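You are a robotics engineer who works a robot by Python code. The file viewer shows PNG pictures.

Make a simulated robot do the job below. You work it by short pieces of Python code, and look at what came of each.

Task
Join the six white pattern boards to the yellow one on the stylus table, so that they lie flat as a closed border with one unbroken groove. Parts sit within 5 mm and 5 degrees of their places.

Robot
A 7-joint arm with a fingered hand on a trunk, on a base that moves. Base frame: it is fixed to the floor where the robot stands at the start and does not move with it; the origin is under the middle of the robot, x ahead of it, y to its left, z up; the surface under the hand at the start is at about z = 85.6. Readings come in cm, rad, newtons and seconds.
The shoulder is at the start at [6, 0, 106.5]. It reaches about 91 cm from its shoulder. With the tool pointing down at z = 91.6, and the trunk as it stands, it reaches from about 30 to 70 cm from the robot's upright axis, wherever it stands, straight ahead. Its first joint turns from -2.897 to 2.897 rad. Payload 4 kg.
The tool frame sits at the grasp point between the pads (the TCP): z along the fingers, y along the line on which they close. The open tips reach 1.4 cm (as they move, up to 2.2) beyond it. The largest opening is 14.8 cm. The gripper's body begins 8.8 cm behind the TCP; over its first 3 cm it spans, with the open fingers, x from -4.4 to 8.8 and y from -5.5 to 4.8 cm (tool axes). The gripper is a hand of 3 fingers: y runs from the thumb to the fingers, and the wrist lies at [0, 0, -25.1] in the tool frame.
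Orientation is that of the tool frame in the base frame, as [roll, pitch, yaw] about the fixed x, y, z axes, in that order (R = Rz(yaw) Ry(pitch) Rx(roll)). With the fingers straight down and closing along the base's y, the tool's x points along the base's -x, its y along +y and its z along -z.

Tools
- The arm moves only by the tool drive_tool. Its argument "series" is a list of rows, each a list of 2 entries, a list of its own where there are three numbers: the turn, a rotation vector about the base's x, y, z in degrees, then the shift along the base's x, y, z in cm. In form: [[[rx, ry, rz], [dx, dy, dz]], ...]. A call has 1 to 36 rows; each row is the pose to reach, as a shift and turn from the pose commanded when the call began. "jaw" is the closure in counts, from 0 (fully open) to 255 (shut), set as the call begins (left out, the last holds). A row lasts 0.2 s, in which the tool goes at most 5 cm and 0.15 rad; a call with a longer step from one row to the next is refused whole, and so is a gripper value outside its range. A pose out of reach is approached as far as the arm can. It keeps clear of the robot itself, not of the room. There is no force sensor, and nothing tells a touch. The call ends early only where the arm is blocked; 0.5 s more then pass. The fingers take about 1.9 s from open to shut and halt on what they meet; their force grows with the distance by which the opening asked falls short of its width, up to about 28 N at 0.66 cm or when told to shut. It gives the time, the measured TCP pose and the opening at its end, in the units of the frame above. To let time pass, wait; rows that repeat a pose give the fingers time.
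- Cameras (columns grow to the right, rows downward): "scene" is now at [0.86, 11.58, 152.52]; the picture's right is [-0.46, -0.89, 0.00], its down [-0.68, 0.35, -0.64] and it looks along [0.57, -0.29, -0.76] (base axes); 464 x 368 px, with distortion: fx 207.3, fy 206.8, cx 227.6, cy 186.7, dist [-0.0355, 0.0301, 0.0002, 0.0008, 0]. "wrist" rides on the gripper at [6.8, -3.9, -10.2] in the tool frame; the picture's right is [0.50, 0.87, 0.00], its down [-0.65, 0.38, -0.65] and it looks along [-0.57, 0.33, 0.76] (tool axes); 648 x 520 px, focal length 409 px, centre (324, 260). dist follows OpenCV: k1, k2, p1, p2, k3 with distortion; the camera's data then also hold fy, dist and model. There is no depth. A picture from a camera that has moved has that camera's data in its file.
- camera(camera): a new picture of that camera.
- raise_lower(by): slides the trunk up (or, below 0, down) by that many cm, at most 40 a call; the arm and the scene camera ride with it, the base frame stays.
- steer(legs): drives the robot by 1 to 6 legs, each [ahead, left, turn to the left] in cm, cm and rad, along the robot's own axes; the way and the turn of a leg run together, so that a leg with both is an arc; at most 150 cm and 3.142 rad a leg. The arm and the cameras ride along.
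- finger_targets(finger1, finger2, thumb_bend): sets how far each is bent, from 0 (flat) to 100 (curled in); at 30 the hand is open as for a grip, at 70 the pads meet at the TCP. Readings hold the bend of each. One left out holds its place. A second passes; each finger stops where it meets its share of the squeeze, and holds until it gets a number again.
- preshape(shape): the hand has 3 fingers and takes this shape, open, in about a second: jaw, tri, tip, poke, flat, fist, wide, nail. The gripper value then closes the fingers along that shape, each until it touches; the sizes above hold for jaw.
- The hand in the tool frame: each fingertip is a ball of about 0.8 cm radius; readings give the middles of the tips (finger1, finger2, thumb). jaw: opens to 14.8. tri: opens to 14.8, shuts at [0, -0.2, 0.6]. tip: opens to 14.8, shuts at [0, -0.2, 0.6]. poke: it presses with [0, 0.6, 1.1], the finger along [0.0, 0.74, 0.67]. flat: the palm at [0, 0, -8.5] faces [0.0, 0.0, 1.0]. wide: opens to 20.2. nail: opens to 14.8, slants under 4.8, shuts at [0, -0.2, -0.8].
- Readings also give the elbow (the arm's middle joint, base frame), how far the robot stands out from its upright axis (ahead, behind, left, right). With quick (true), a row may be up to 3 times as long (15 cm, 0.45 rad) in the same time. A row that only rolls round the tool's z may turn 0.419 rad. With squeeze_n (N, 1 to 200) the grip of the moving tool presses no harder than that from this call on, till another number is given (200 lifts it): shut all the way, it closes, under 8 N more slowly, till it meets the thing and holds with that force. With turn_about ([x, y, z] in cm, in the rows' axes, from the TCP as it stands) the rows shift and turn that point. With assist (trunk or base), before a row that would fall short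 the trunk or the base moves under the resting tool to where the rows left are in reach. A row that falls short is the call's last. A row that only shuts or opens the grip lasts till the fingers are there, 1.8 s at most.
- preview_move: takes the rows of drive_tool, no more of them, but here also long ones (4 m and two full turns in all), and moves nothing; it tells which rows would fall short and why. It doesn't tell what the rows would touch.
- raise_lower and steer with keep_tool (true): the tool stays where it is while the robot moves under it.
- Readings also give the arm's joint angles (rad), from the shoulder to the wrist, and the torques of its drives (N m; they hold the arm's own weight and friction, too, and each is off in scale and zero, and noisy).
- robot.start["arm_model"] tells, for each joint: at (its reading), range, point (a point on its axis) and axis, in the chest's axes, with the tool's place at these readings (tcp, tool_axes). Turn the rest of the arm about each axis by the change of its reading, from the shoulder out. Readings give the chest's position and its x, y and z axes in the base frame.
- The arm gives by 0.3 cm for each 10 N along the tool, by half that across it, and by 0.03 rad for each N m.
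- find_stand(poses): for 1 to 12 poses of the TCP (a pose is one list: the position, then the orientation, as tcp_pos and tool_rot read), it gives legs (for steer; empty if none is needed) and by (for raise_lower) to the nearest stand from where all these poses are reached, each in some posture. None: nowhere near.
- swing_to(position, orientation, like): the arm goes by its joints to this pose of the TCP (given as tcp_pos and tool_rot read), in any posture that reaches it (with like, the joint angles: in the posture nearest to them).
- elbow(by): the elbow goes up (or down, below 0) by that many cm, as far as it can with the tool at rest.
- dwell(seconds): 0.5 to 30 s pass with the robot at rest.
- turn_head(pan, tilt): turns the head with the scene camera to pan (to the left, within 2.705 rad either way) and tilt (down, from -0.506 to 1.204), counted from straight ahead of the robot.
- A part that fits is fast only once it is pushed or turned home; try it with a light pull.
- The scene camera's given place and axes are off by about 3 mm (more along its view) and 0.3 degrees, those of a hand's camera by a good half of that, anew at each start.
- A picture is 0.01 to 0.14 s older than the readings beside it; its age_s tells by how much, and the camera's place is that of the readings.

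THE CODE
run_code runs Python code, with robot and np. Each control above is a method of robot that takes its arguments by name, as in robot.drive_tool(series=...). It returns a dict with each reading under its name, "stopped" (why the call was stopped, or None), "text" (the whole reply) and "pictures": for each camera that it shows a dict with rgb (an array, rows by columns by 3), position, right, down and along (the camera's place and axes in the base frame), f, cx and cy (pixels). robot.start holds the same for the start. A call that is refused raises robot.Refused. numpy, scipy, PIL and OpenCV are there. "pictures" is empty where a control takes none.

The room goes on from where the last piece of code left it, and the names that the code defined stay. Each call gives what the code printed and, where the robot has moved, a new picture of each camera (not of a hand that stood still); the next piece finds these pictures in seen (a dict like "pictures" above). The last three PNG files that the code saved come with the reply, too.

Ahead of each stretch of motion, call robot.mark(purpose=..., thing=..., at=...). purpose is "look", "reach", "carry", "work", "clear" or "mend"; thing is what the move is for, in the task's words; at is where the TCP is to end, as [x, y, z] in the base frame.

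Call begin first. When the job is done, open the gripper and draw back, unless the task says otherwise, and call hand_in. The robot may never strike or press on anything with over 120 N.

Request:
begin()

```text
The code runs in /workdir/runs/start0.
clock: 0.0
tcp_pos: [21.18, -33.41, 117.44]
tool_rot: [-3.14, 0.001, -3.141]
opening: 14.79
shape: jaw
bend: [30.0, 30.0, 30.0]
fingertips: [[7.09, 4.11, 0.58], [-7.1, 4.09, 0.63], [-0.03, -8.19, 0.63]]
joint angles: [-0.627, -0.258, -1.51, 1.592, -0.258, 1.564, -2.452]
joint torques: [-0.15, 4.97, 1.17, -7.29, -0.03, 0.08, 0.03]
elbow: [1.68, -8.06, 139.27]
trunk travel left (down, up): [-50.0, 9.0]
robot x, y, heading: [0.43, 0.36, 0.002]
stands out: [29.5, 28.5, 30.5, 42.5]
chest position: [0.0, 0.06, 106.46]
chest axes: [[1.0, 0.0, 0.0], [0.0, 1.0, 0.0], [0.0, 0.0, 1.0]]
head pan, tilt: [-0.473, 0.871]
at 0 s; pictures: scene, wrist
```

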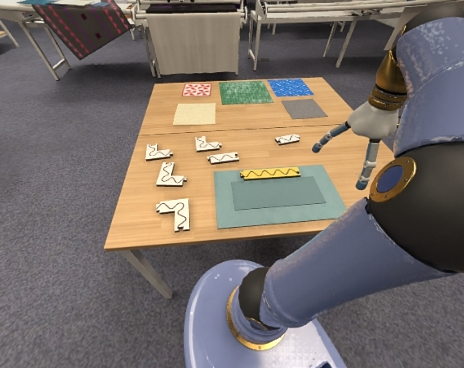

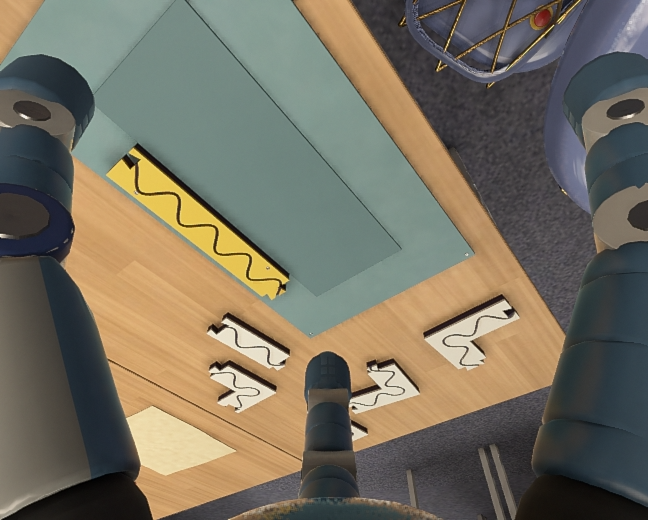

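```python
import cv2, json
from PIL import Image
print(robot.start.keys())
P=robot.start['pictures']
for k,v in P.items():
    print(k,{a:(b if a!='rgb' else b.shape) for a,b in v.items()})
print(robot.start['arm_model'])
s=P['scene']['rgb']; w=P['wrist']['rgb']
Image.fromarray(s[110:260,100:380]).resize((1680,900),Image.LANCZOS).save('s.png')
Image.fromarray(w).resize((1620,1300),Image.LANCZOS).save('w.png')
```

```text
dict_keys(['stopped', 'text', 'clock', 'tcp_pos', 'tool_rot', 'opening', 'shape', 'bend', 'fingertips', 'joint angles', 'joint torques', 'elbow', 'trunk travel left (down, up)', 'robot x, y, heading', 'stands out', 'chest position', 'chest axes', 'head pan, tilt', 'pictures', 'arm_model'])
scene {'position': array([  0.86,  11.58, 152.52]), 'right': array([-0.4556, -0.8902,  0.    ]), 'down': array([-0.6805,  0.3483, -0.6446]), 'along': array([ 0.5738, -0.2937, -0.7645]), 'f': 207.3, 'cx': 227.6, 'cy': 186.7, 'fy': 206.8, 'dist': array([-0.0355,  0.0301,  0.0002,  0.0008,  0.    ]), 'model': 'radial', 'age_s': 0.033, 'rgb': (368, 464, 3)}
wrist {'position': array([ 14.5 , -37.24, 127.74]), 'right': array([-0.5006,  0.8657, -0.0025]), 'down': array([0.6544, 0.3802, 0.6536]), 'along': array([ 0.5668,  0.3255, -0.7568]), 'f': 409.3, 'cx': 324.0, 'cy': 260.0, 'age_s': 0.022, 'rgb': (520, 648, 3)}
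{'at': [-0.62622, -0.25779, -1.51041, 1.59191, -0.25744, 1.56451, -2.45219], 'range': [[-2.86234, 2.86234], [-1.46608, 2.05949], [-2.56563, 2.56563], [0.03491, 2.56563], [-2.86234, 2.86234], [-2.00713, 2.00713], [-3.00197, 3.00197]], 'point': [[6.0, 0.0, -16.17], [6.0, 0.0, 0.02], [3.92, -1.51, 9.78], [1.36, -7.85, 32.62], [7.24, -16.44, 36.1], [21.24, -33.4, 35.99], [21.24, -33.41, 28.99]], 'axis': [[0.0, 0.0, -1.0], [-0.586, 0.8103, 0.0], [-0.2065, -0.1493, 0.967], [0.7468, 0.6145, 0.2544], [0.6364, -0.7713, -0.005], [0.7713, 0.6364, -0.0003], [0.0006, -0.0011, -1.0]], 'slides': [False, False, False, False, False, False, False], 'tcp': [21.25, -33.43, 10.93], 'tool_axes': [[-1.0, -0.0004, -0.0006], [-0.0004, 1.0, -0.0011], [0.0006, -0.0011, -1.0]]}
at 0 s; pictures: s.png, w.png
```

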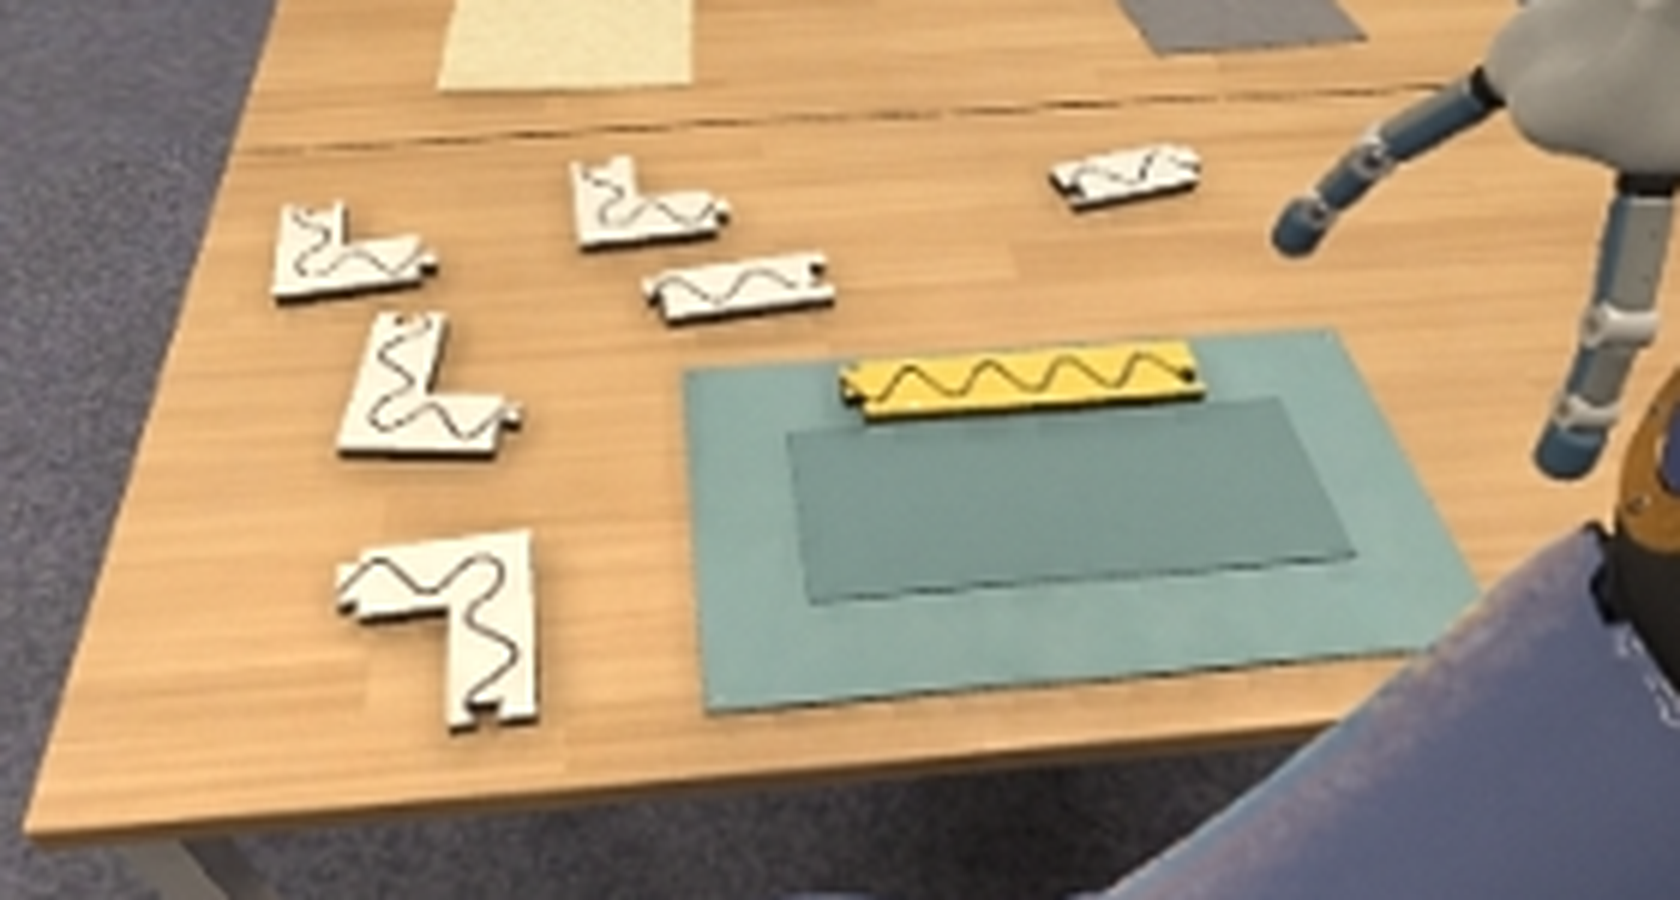

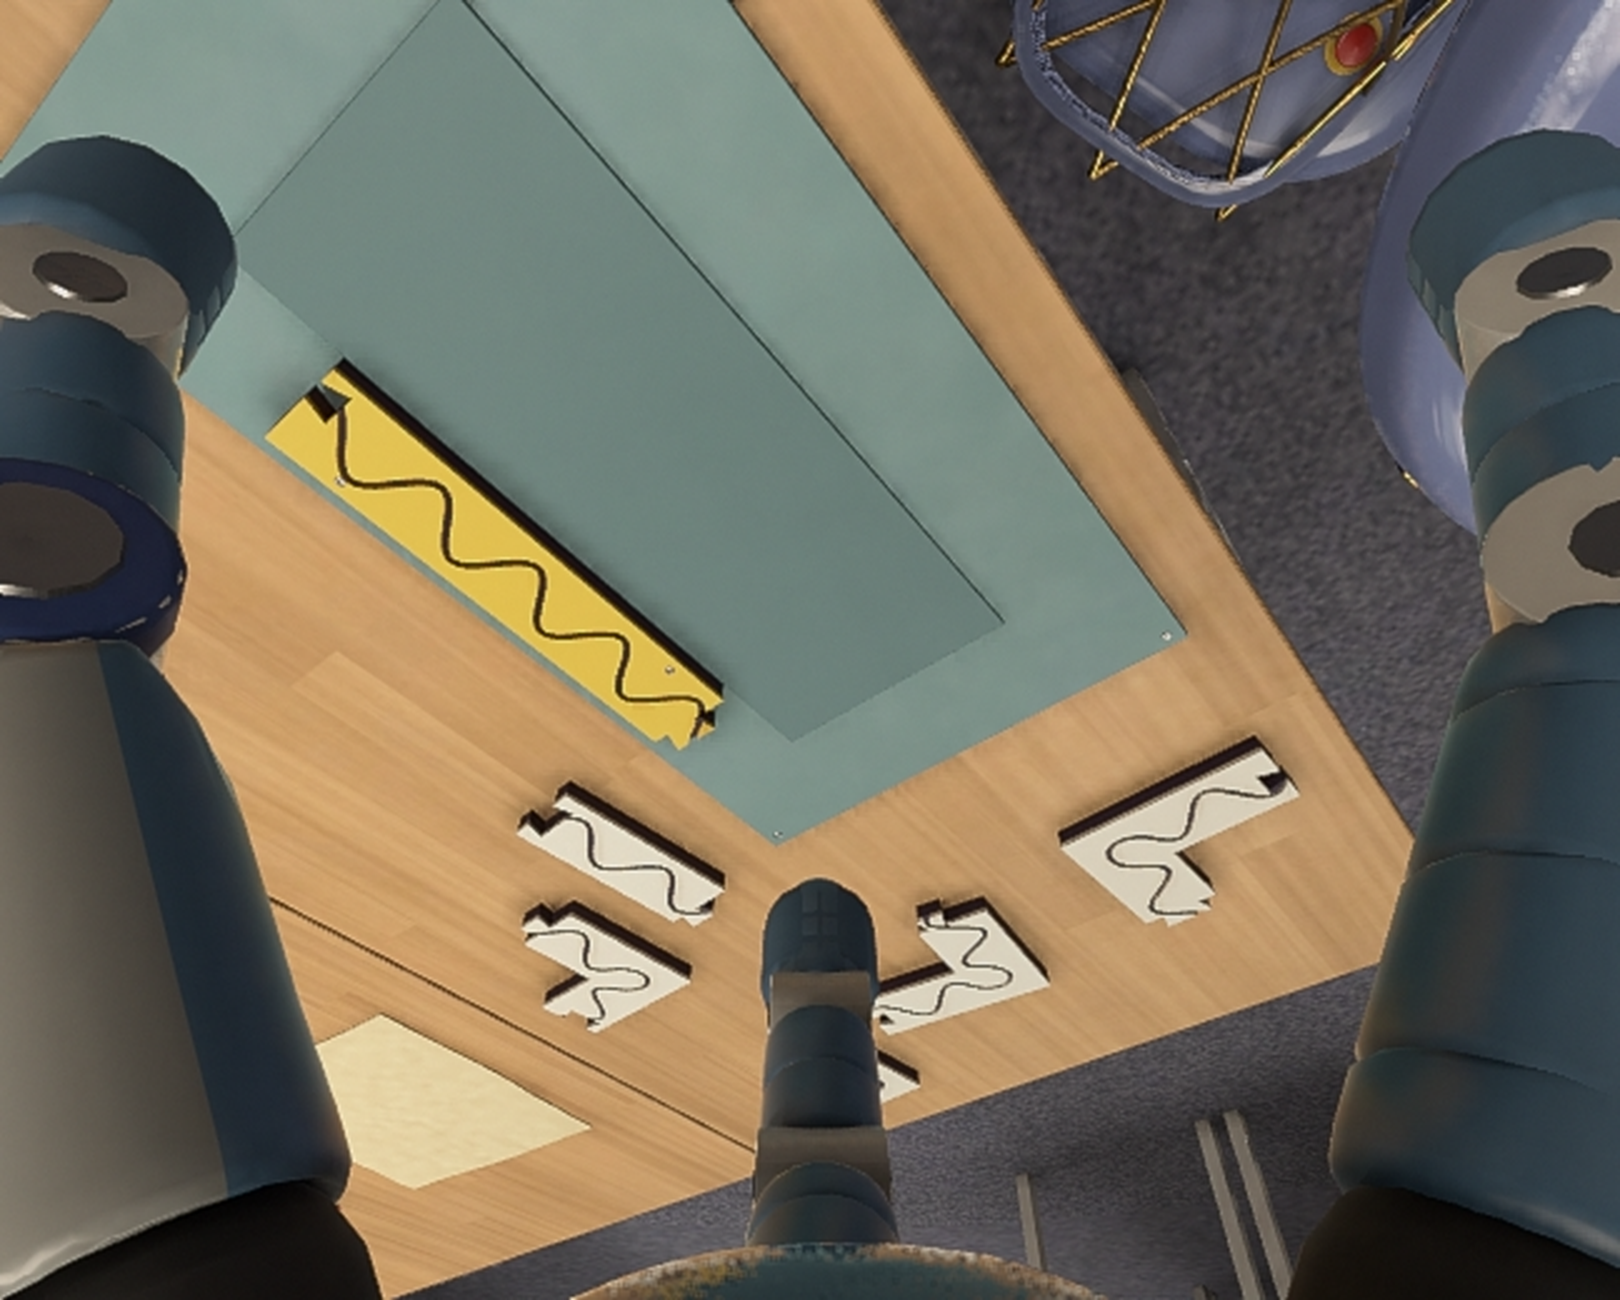

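```python
def proj(c,X):
    X=np.asarray(X,float); d=X-c['position']
    z=d@c['along']; x=d@c['right']/z; y=d@c['down']/z
    if 'dist' in c and c['dist'] is not None:
        k1,k2,p1,p2,k3=c['dist']; r2=x*x+y*y
        g=1+k1*r2+k2*r2**2+k3*r2**3
        x,y=x*g+2*p1*x*y+p2*(r2+2*x*x), y*g+p1*(r2+2*y*y)+2*p2*x*y
    u=c['f']*x+c['cx']; v=c.get('fy',c['f'])*y+c['cy']
    u=np.where(z>0,u,-1e4)
    return np.stack([u,v],-1)
def ray(c,uv):
    uv=np.asarray(uv,float).reshape(-1,2)
    K=np.array([[c['f'],0,c['cx']],[0,c.get('fy',c['f']),c['cy']],[0,0,1]])
    n=cv2.undistortPoints(uv.reshape(-1,1,2),K,np.array(c.get('dist',np.zeros(5)),float)).reshape(-1,2)
    return n[:,:1]*c['right']+n[:,1:]*c['down']+c['along']
def back(c,uv,z):
    r=ray(c,uv); t=(z-c['position'][2])/r[:,2]
    return c['position']+r*t[:,None]
def ortho(c,z,x0,x1,y0,y1,s=20,grid=5,name=None,img=None):
    # up = +x, left = +y
    xs=x1-(np.arange(int((x1-x0)*s))+.5)/s; ys=y1-(np.arange(int((y1-y0)*s))+.5)/s
    Y,X=np.meshgrid(ys,xs)
    uv=proj(c,np.stack([X,Y,np.full_like(X,z)],-1)).astype(np.float32)
    o=cv2.remap(c['rgb'] if img is None else img,uv[...,0],uv[...,1],cv2.INTER_CUBIC)
    o=np.ascontiguousarray(o)
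    if grid:
        for x in np.arange(np.ceil(x0/grid)*grid,x1,grid):
            r=int((x1-x)*s); cv2.putText(o,'%g'%x,(2,r+4),0,.45,(255,0,0),1)
            for y in np.arange(np.ceil(y0/grid)*grid,y1,grid):
                cv2.drawMarker(o,(int((y1-y)*s),r),(255,0,0),cv2.MARKER_CROSS,7,1)
        for y in np.arange(np.ceil(y0/grid)*grid,y1,grid):
            cv2.putText(o,'%g'%y,(int((y1-y)*s)-8,12),0,.45,(255,0,0),1)
    if name: Image.fromarray(o).save(name)
    return o
S0=dict(P['scene']); W0=dict(P['wrist'])
ims=[robot.camera(camera='scene')['pictures']['scene']['rgb'].astype(float) for i in range(8)]
print(np.std(ims,axis=0).mean())
S0['rgb']=np.mean(ims,0).round().astype(np.uint8)
ims=[robot.camera(camera='wrist')['pictures']['wrist']['rgb'].astype(float) for i in range(4)]
W0['rgb']=np.mean(ims,0).round().astype(np.uint8)
ortho(S0,86.6,5,85,-60,40,s=15,name='s.png');ortho(W0,86.6,5,85,-60,40,s=15,name='w.png');
```

```text
0.6949857858247509
at 0 s; pictures: s.png, w.png
```

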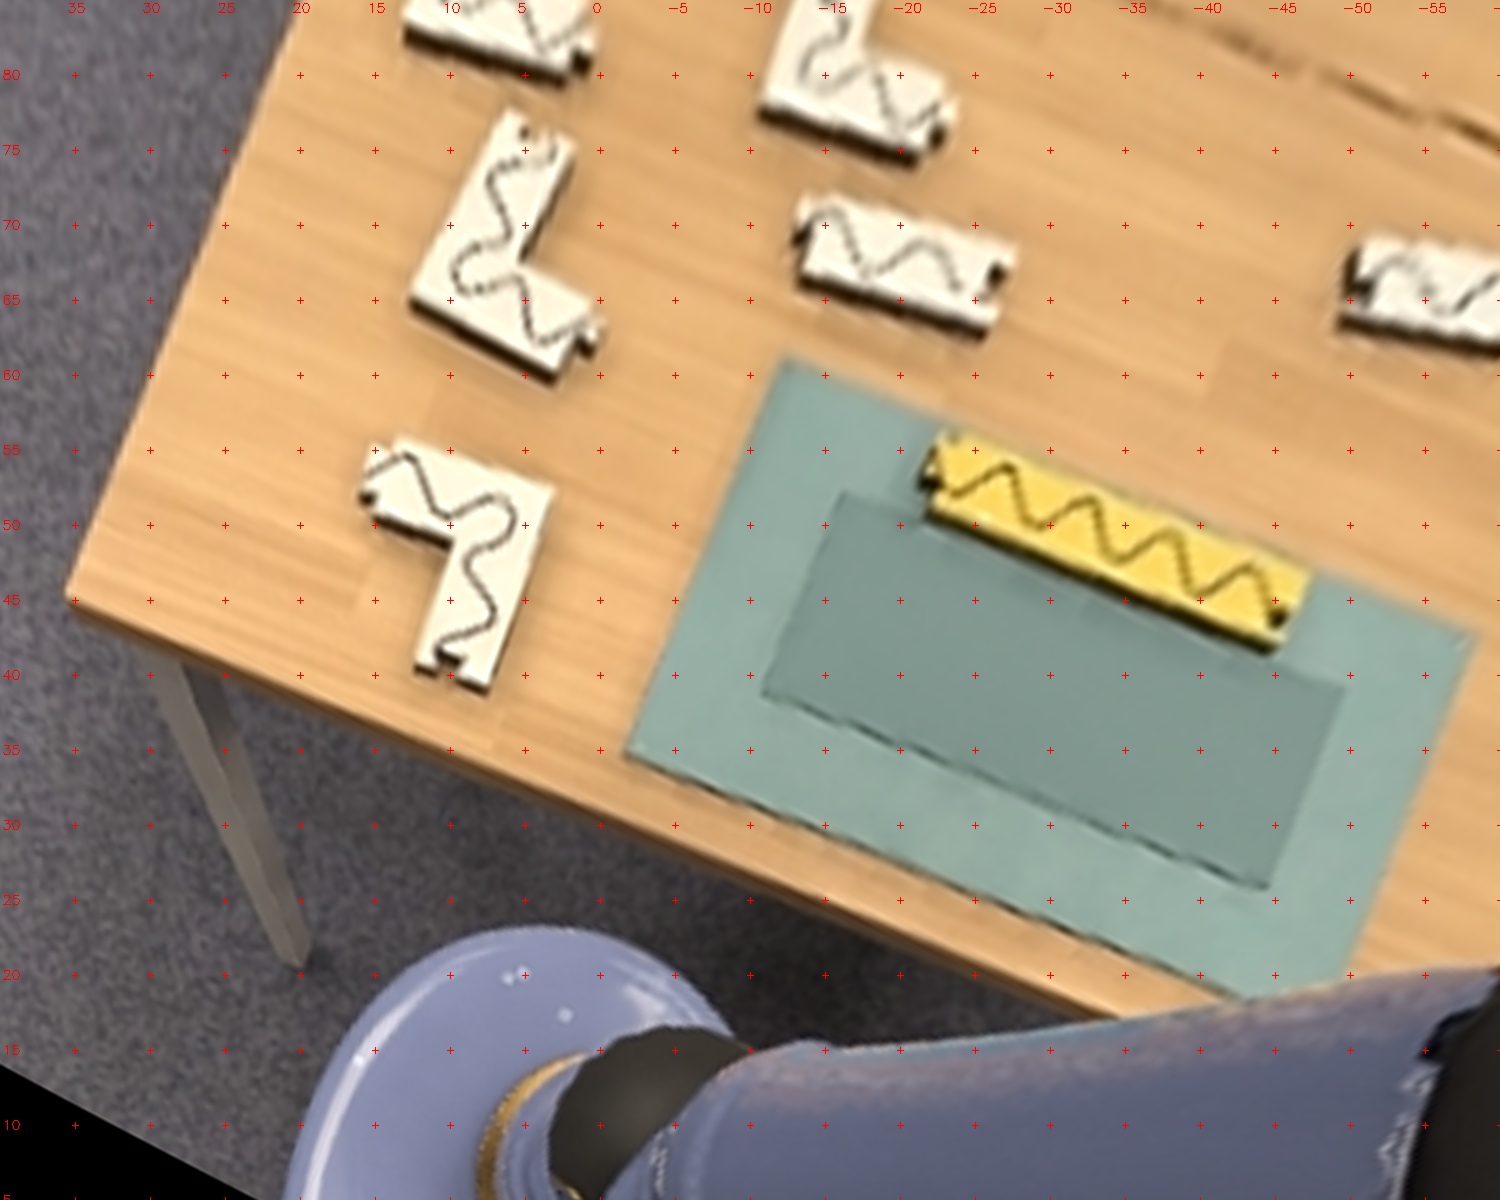

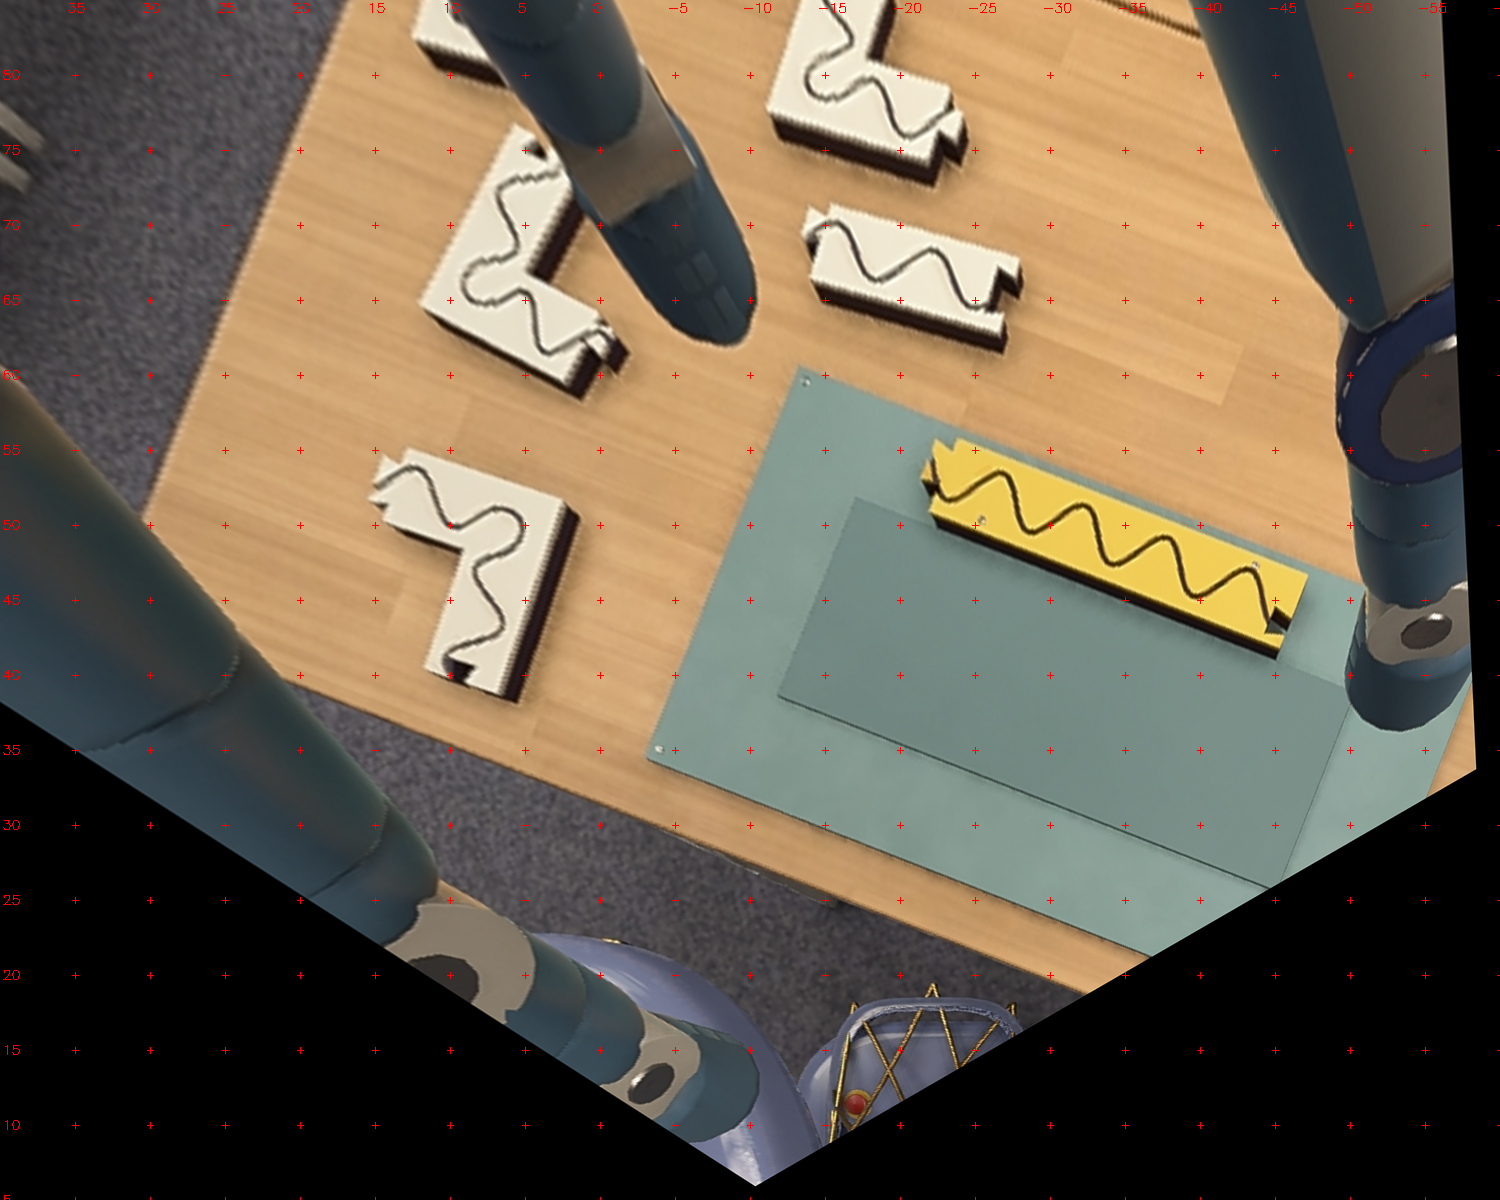

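```python
def crop(c,u0,v0,u1,v1,k,name,step=10):
    im=cv2.resize(c['rgb'][v0:v1,u0:u1],None,fx=k,fy=k,interpolation=cv2.INTER_CUBIC)
    for u in range(int(np.ceil(u0/step)*step),u1,step):
        x=int((u-u0+.5)*k); cv2.line(im,(x,0),(x,8),(255,0,0),1); cv2.putText(im,str(u),(x-12,20),0,.35,(255,0,0),1)
    for v in range(int(np.ceil(v0/step)*step),v1,step):
        y=int((v-v0+.5)*k); cv2.line(im,(0,y),(8,y),(255,0,0),1); cv2.putText(im,str(v),(10,y+4),0,.35,(255,0,0),1)
    Image.fromarray(im).save(name)
crop(W0,90,130,320,350,6,'a.png')
crop(W0,195,280,540,450,5,'b.png')
crop(S0,135,125,315,240,9,'c.png')
```

```text
at 0 s; pictures: a.png, b.png, c.png
```

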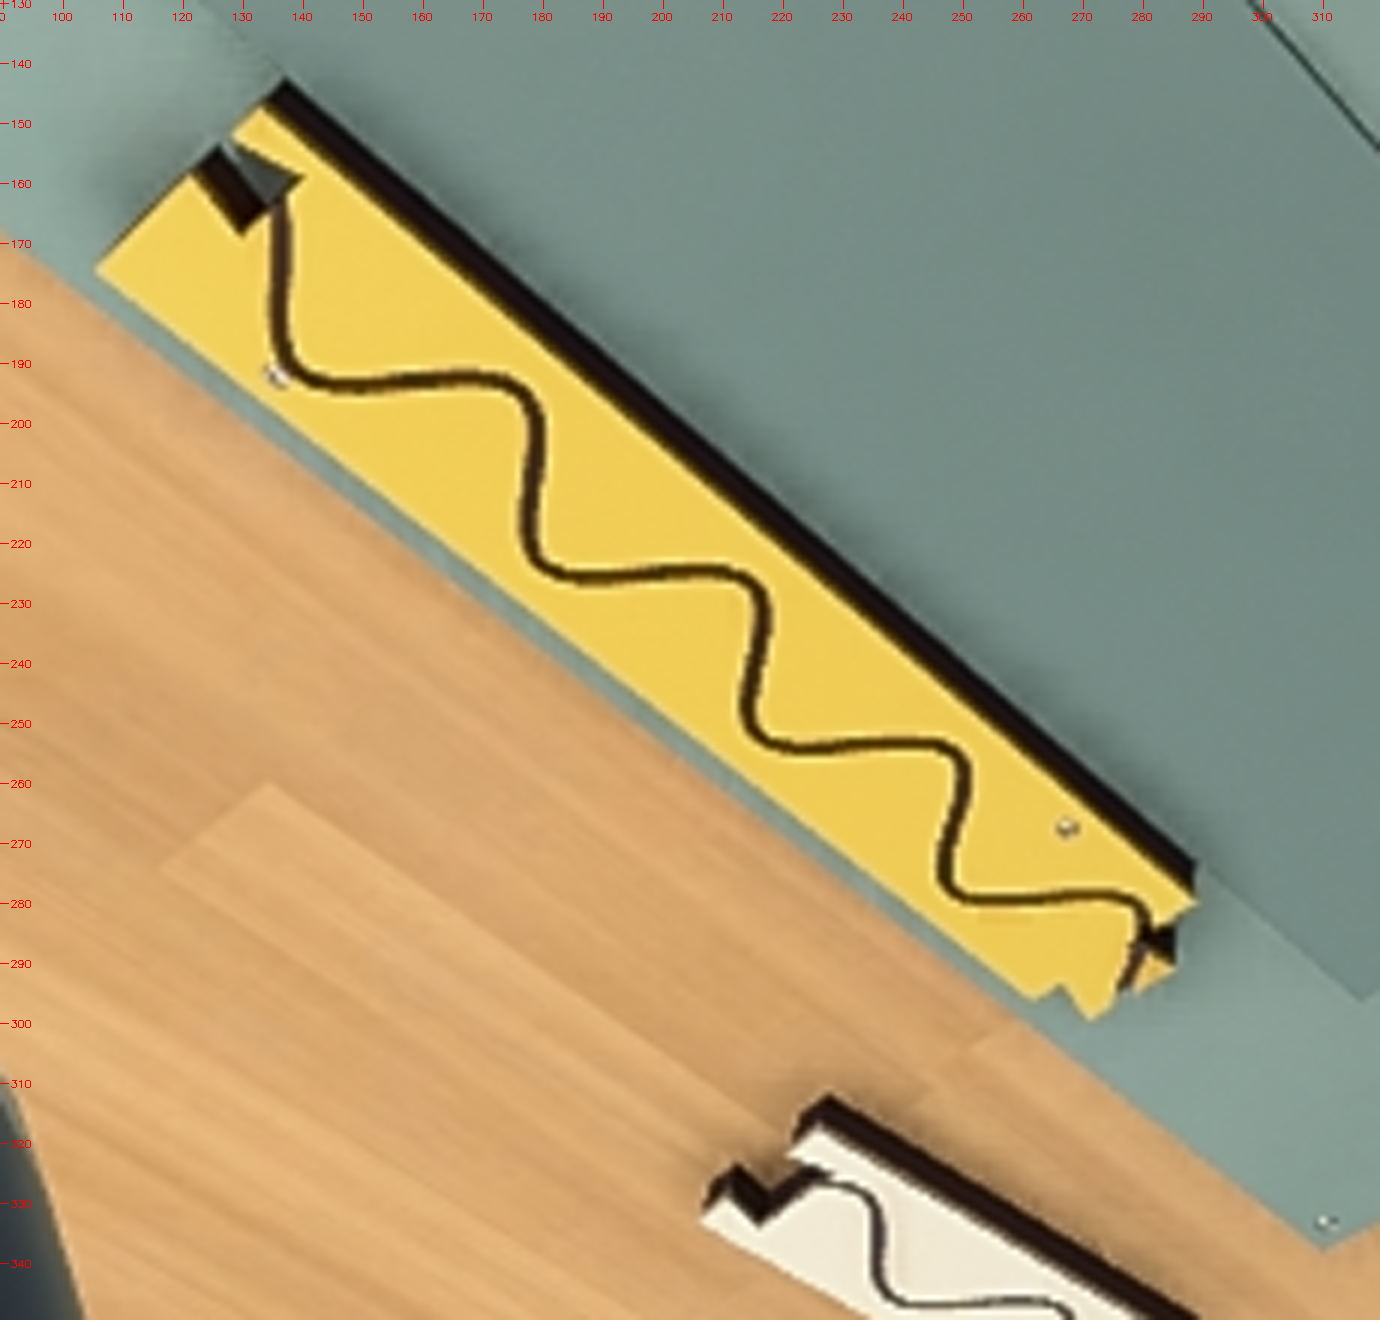

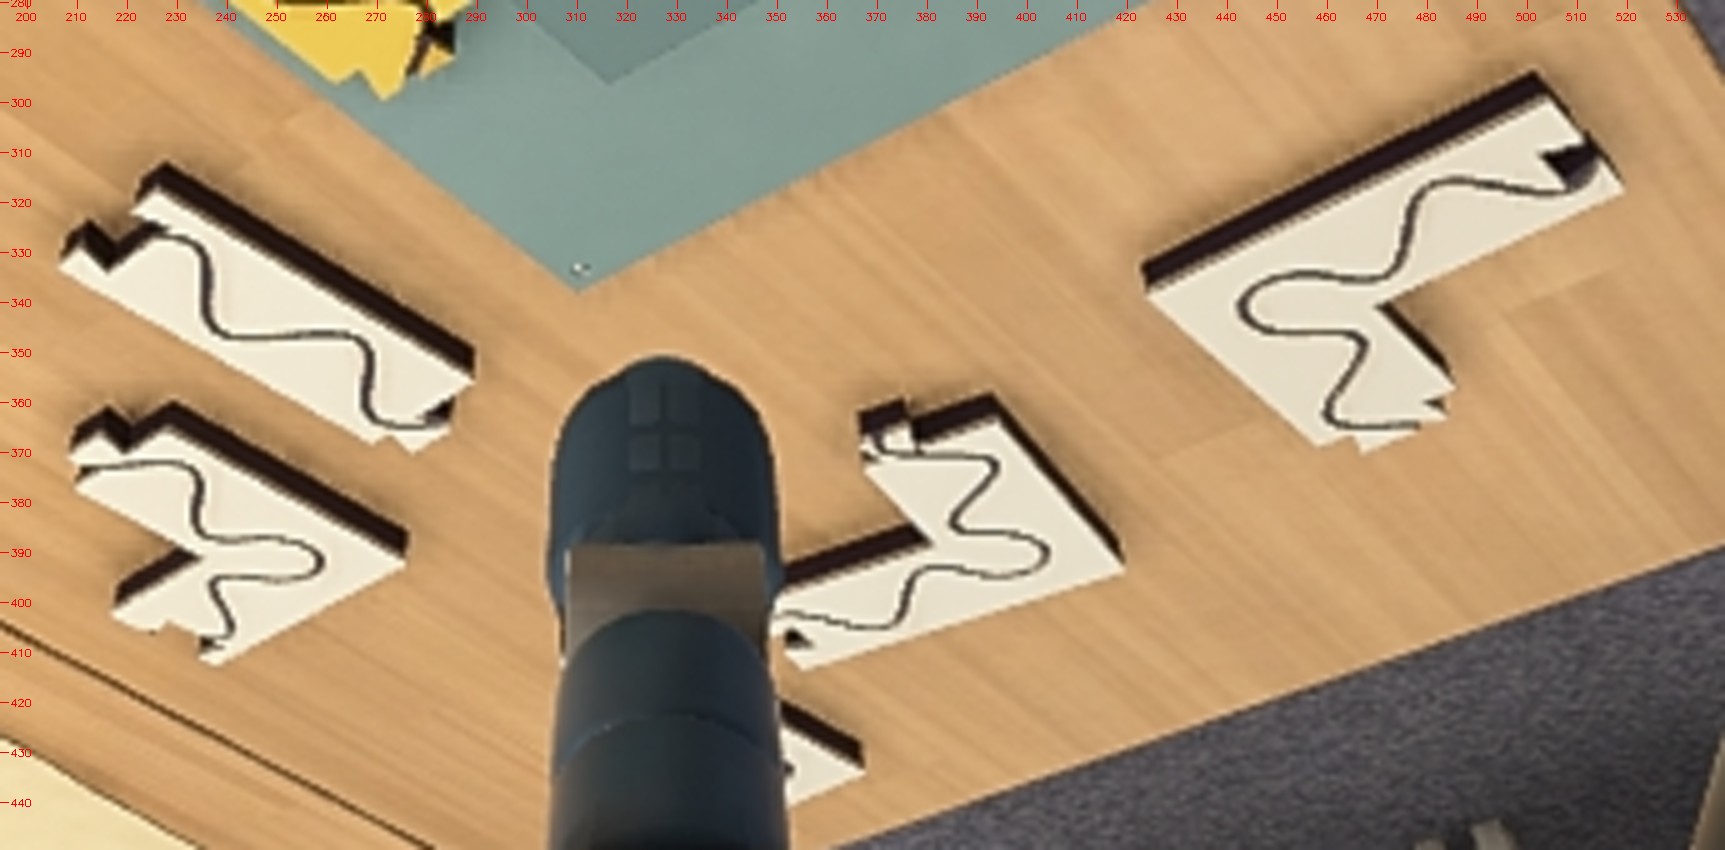

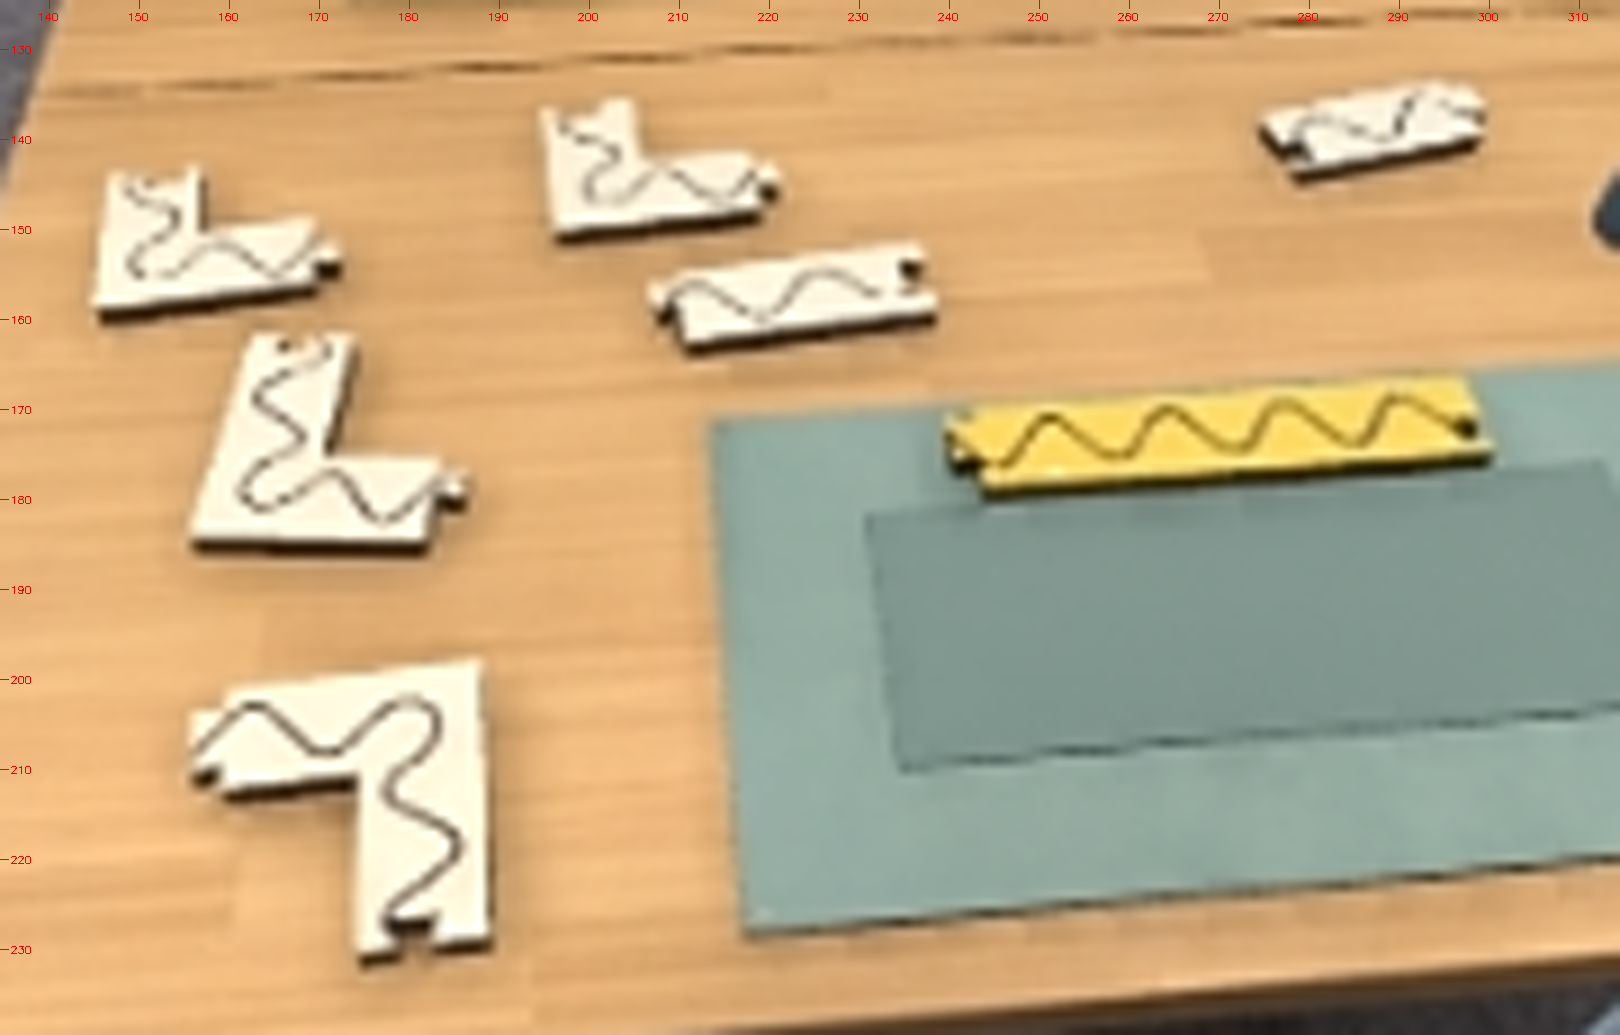

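```python
def tri(obs):
    A=np.zeros((3,3));b=np.zeros(3);L=[]
    for c,uv in obs:
        r=ray(c,uv)[0]; r/=np.linalg.norm(r); M=np.eye(3)-np.outer(r,r); A+=M; b+=M@c['position'];L.append((M,c['position']))
    X=np.linalg.solve(A,b); return X.round(2),[round(float(np.linalg.norm(M@(X-p))),2) for M,p in L]
wa=lambda x,y:(90+x/6-.5,130+y/6-.5); wb=lambda x,y:(195+x/5-.5,280+y/5-.5); sc=lambda x,y:(135+x/9-.5,125+y/9-.5)
for n,a,b in [('mat FL',wa(1324,1250),sc(707,420)),('inner FL',wa(1362,1001),sc(865,513)),('yel FR',wa(93,270),sc(1466,375)),('yel NR',wa(260,103),sc(1494,452)),('yel NL',wa(1198,904),sc(980,487)),
 ('L1 c',wb(1145,291),sc(481,657)),('L1 e',wb(1545,96),sc(492,935)),('L1 e2',wb(1626,189),sc(356,955)),('L2 c',wb(1126,572),sc(190,537)),('L3 c',wb(406,563),sc(553,228)),('mat NL',(474.5,253.5),sc(743,935)),('inner NL',(401.3,248.5),sc(899,770))]:
    print(n,tri([(W0,a),(S0,b)]))
```

```text
mat FL (array([ 62.24, -12.49,  85.35]), [0.18, 0.18])
inner FL (array([ 52.87, -16.54,  85.68]), [0.15, 0.15])
yel FR (array([ 46.36, -47.14,  87.11]), [0.05, 0.05])
yel NR (array([ 41.82, -45.35,  86.57]), [0.08, 0.08])
yel NL (array([ 51.17, -21.84,  86.55]), [0.14, 0.14])
L1 c (array([52.42,  2.92, 86.12]), [0.38, 0.38])
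L1 e (array([39.3 ,  7.3 , 86.03]), [0.24, 0.24])
L1 e2 (array([40.93, 12.43, 86.08]), [0.19, 0.19])
L2 c (array([65.51, 12.71, 86.23]), [0.21, 0.21])
L3 c (array([ 78.77, -10.78,  86.12]), [0.23, 0.23])
mat NL (array([35.31, -1.82, 85.15]), [0.15, 0.15])
inner NL (array([ 39.37, -11.12,  85.43]), [0.1, 0.1])
at 0 s; pictures: none, as the robot has not moved
```

```python
TH=np.radians(-21.4)
ev=np.array([np.cos(TH),np.sin(TH),0]); eu=np.array([np.sin(TH),-np.cos(TH),0])  # u right, v away
def T2B(u,v,z=0): return np.multiply.outer(u,eu)+np.multiply.outer(v,ev)+np.array([0,0,z])
def B2T(p): p=np.asarray(p,float); return np.stack([p[...,:2]@eu[:2],p[...,:2]@ev[:2]],-1)
def orthoT(c,z,u0,u1,v0,v1,s=20,grid=5,name=None):
    us=u0+(np.arange(int((u1-u0)*s))+.5)/s; vs=v1-(np.arange(int((v1-v0)*s))+.5)/s
    U,V=np.meshgrid(us,vs)
    uv=proj(c,T2B(U,V,z)).astype(np.float32)
    o=np.ascontiguousarray(cv2.remap(c['rgb'],uv[...,0],uv[...,1],cv2.INTER_CUBIC))
    if grid:
        for v in np.arange(np.ceil(v0/grid)*grid,v1,grid):
            r=int((v1-v)*s); cv2.putText(o,'%g'%v,(2,r+4),0,.45,(255,0,0),1)
            for u in np.arange(np.ceil(u0/grid)*grid,u1,grid):
                cv2.drawMarker(o,(int((u-u0)*s),r),(255,0,0),cv2.MARKER_CROSS,7,1)
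        for u in np.arange(np.ceil(u0/grid)*grid,u1,grid):
            cv2.putText(o,'%g'%u,(int((u-u0)*s)-8,12),0,.45,(255,0,0),1)
    if name: Image.fromarray(o).save(name)
    return o
orthoT(W0,86.3,-48,42,28,95,s=19,name='w.png');orthoT(S0,86.3,-48,42,28,95,s=19,name='s.png');
```

```text
at 0 s; pictures: w.png, s.png
```

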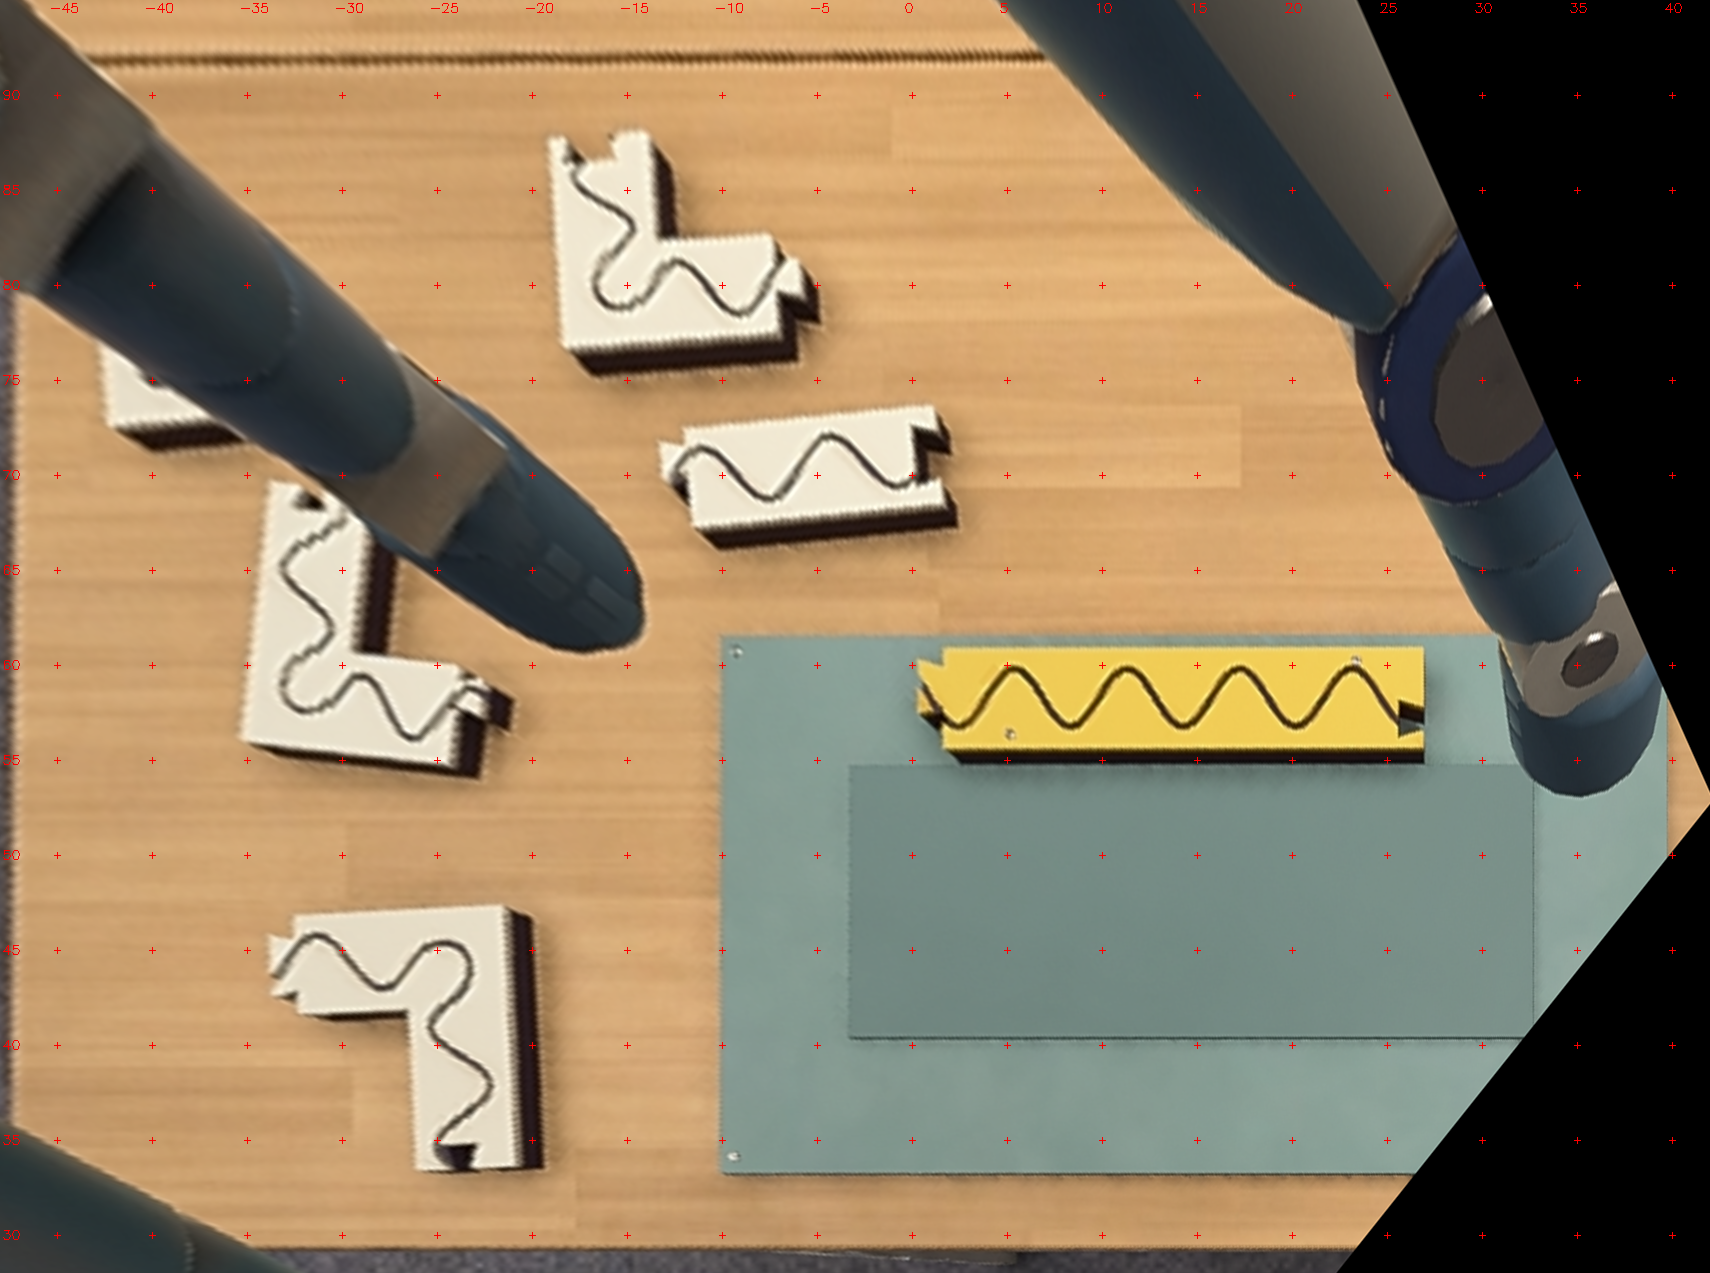

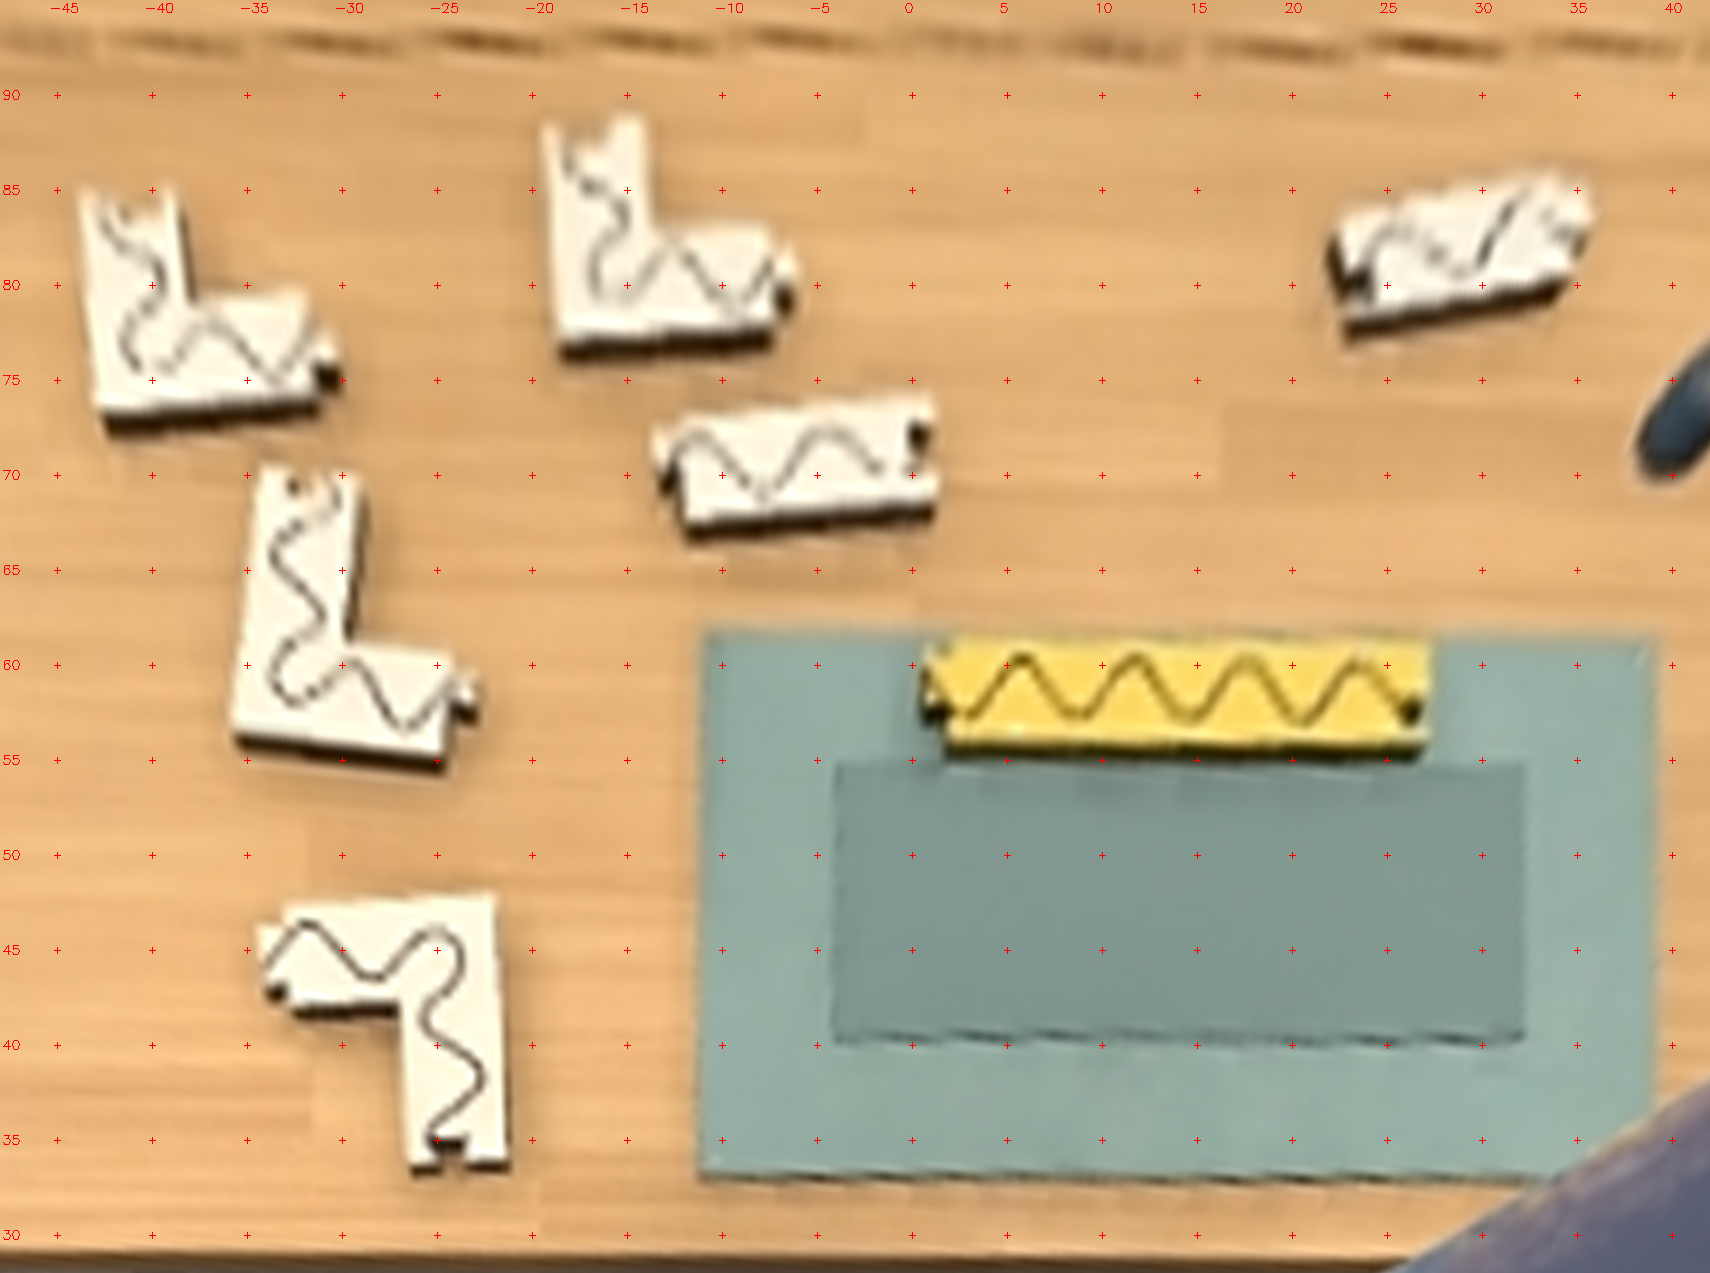

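```python
crop(S0,100,200,464,368,4,'a.png',20)
crop(W0,380,0,648,260,4,'b.png',20)
from scipy.spatial.transform import Rotation as Rot
def pose(u,v,z,yaw): 
    p=T2B(u,v,z); return [float(p[0]),float(p[1]),float(z),-np.pi,0,float(yaw)]
pts=dict(L3=(-15.5,80),L4=(-40,76.5),S2=(28.5,82),S1=(-5,70),L2=(-32,59),L1=(-24,44),FL=(-5.6,57.5),NL=(-5.6,38.5),S1p=(8.5,37.8),S2p=(21,37.8),NR=(35,38.5),FR=(35,57.5))
for k,(u,v) in pts.items():
    r=robot.find_stand(poses=[pose(u,v,87.5,np.pi),pose(u,v,93,np.pi)])
    print(k,T2B(u,v).round(1),r['text'])
r=robot.find_stand(poses=[pose(u,v,87.5,np.pi) for u,v in pts.values()]);print(r)
```

```text
L3 [ 80.1 -14.8   0. ] legs: [[30.0, 0.0, 0.0]]
by: -10.0
L4 [85.8  9.3  0. ] legs: [[37.5, 0.0, 0.0]]
by: -10.0
S2 [ 65.9 -56.5   0. ] legs: [[22.5, -30.0, 0.0]]
by: -10.0
S1 [ 67.  -20.9   0. ] legs: [[15.0, -7.5, 0.0]]
by: -10.0
L2 [66.6  8.3  0. ] legs: [[15.0, 0.0, 0.0]]
by: -10.0
L1 [49.7  6.3  0. ] legs: []
by: 0.0
FL [ 55.6 -15.8   0. ] legs: []
by: 0.0
NL [37.9 -8.8  0. ] legs: []
by: 0.0
S1p [ 32.1 -21.7   0. ] legs: []
by: 0.0
S2p [ 27.5 -33.3   0. ] legs: []
by: 0.0
NR [ 23.1 -46.6   0. ] legs: []
by: 0.0
FR [ 40.8 -53.6   0. ] legs: [[0.0, -15.0, 0.0]]
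by: 0.0
{'stopped': None, 'text': 'legs: None\nby: None', 'legs': None, 'by': None, 'pictures': {}}
at 0 s; pictures: scene, wrist, a.png, b.png
```

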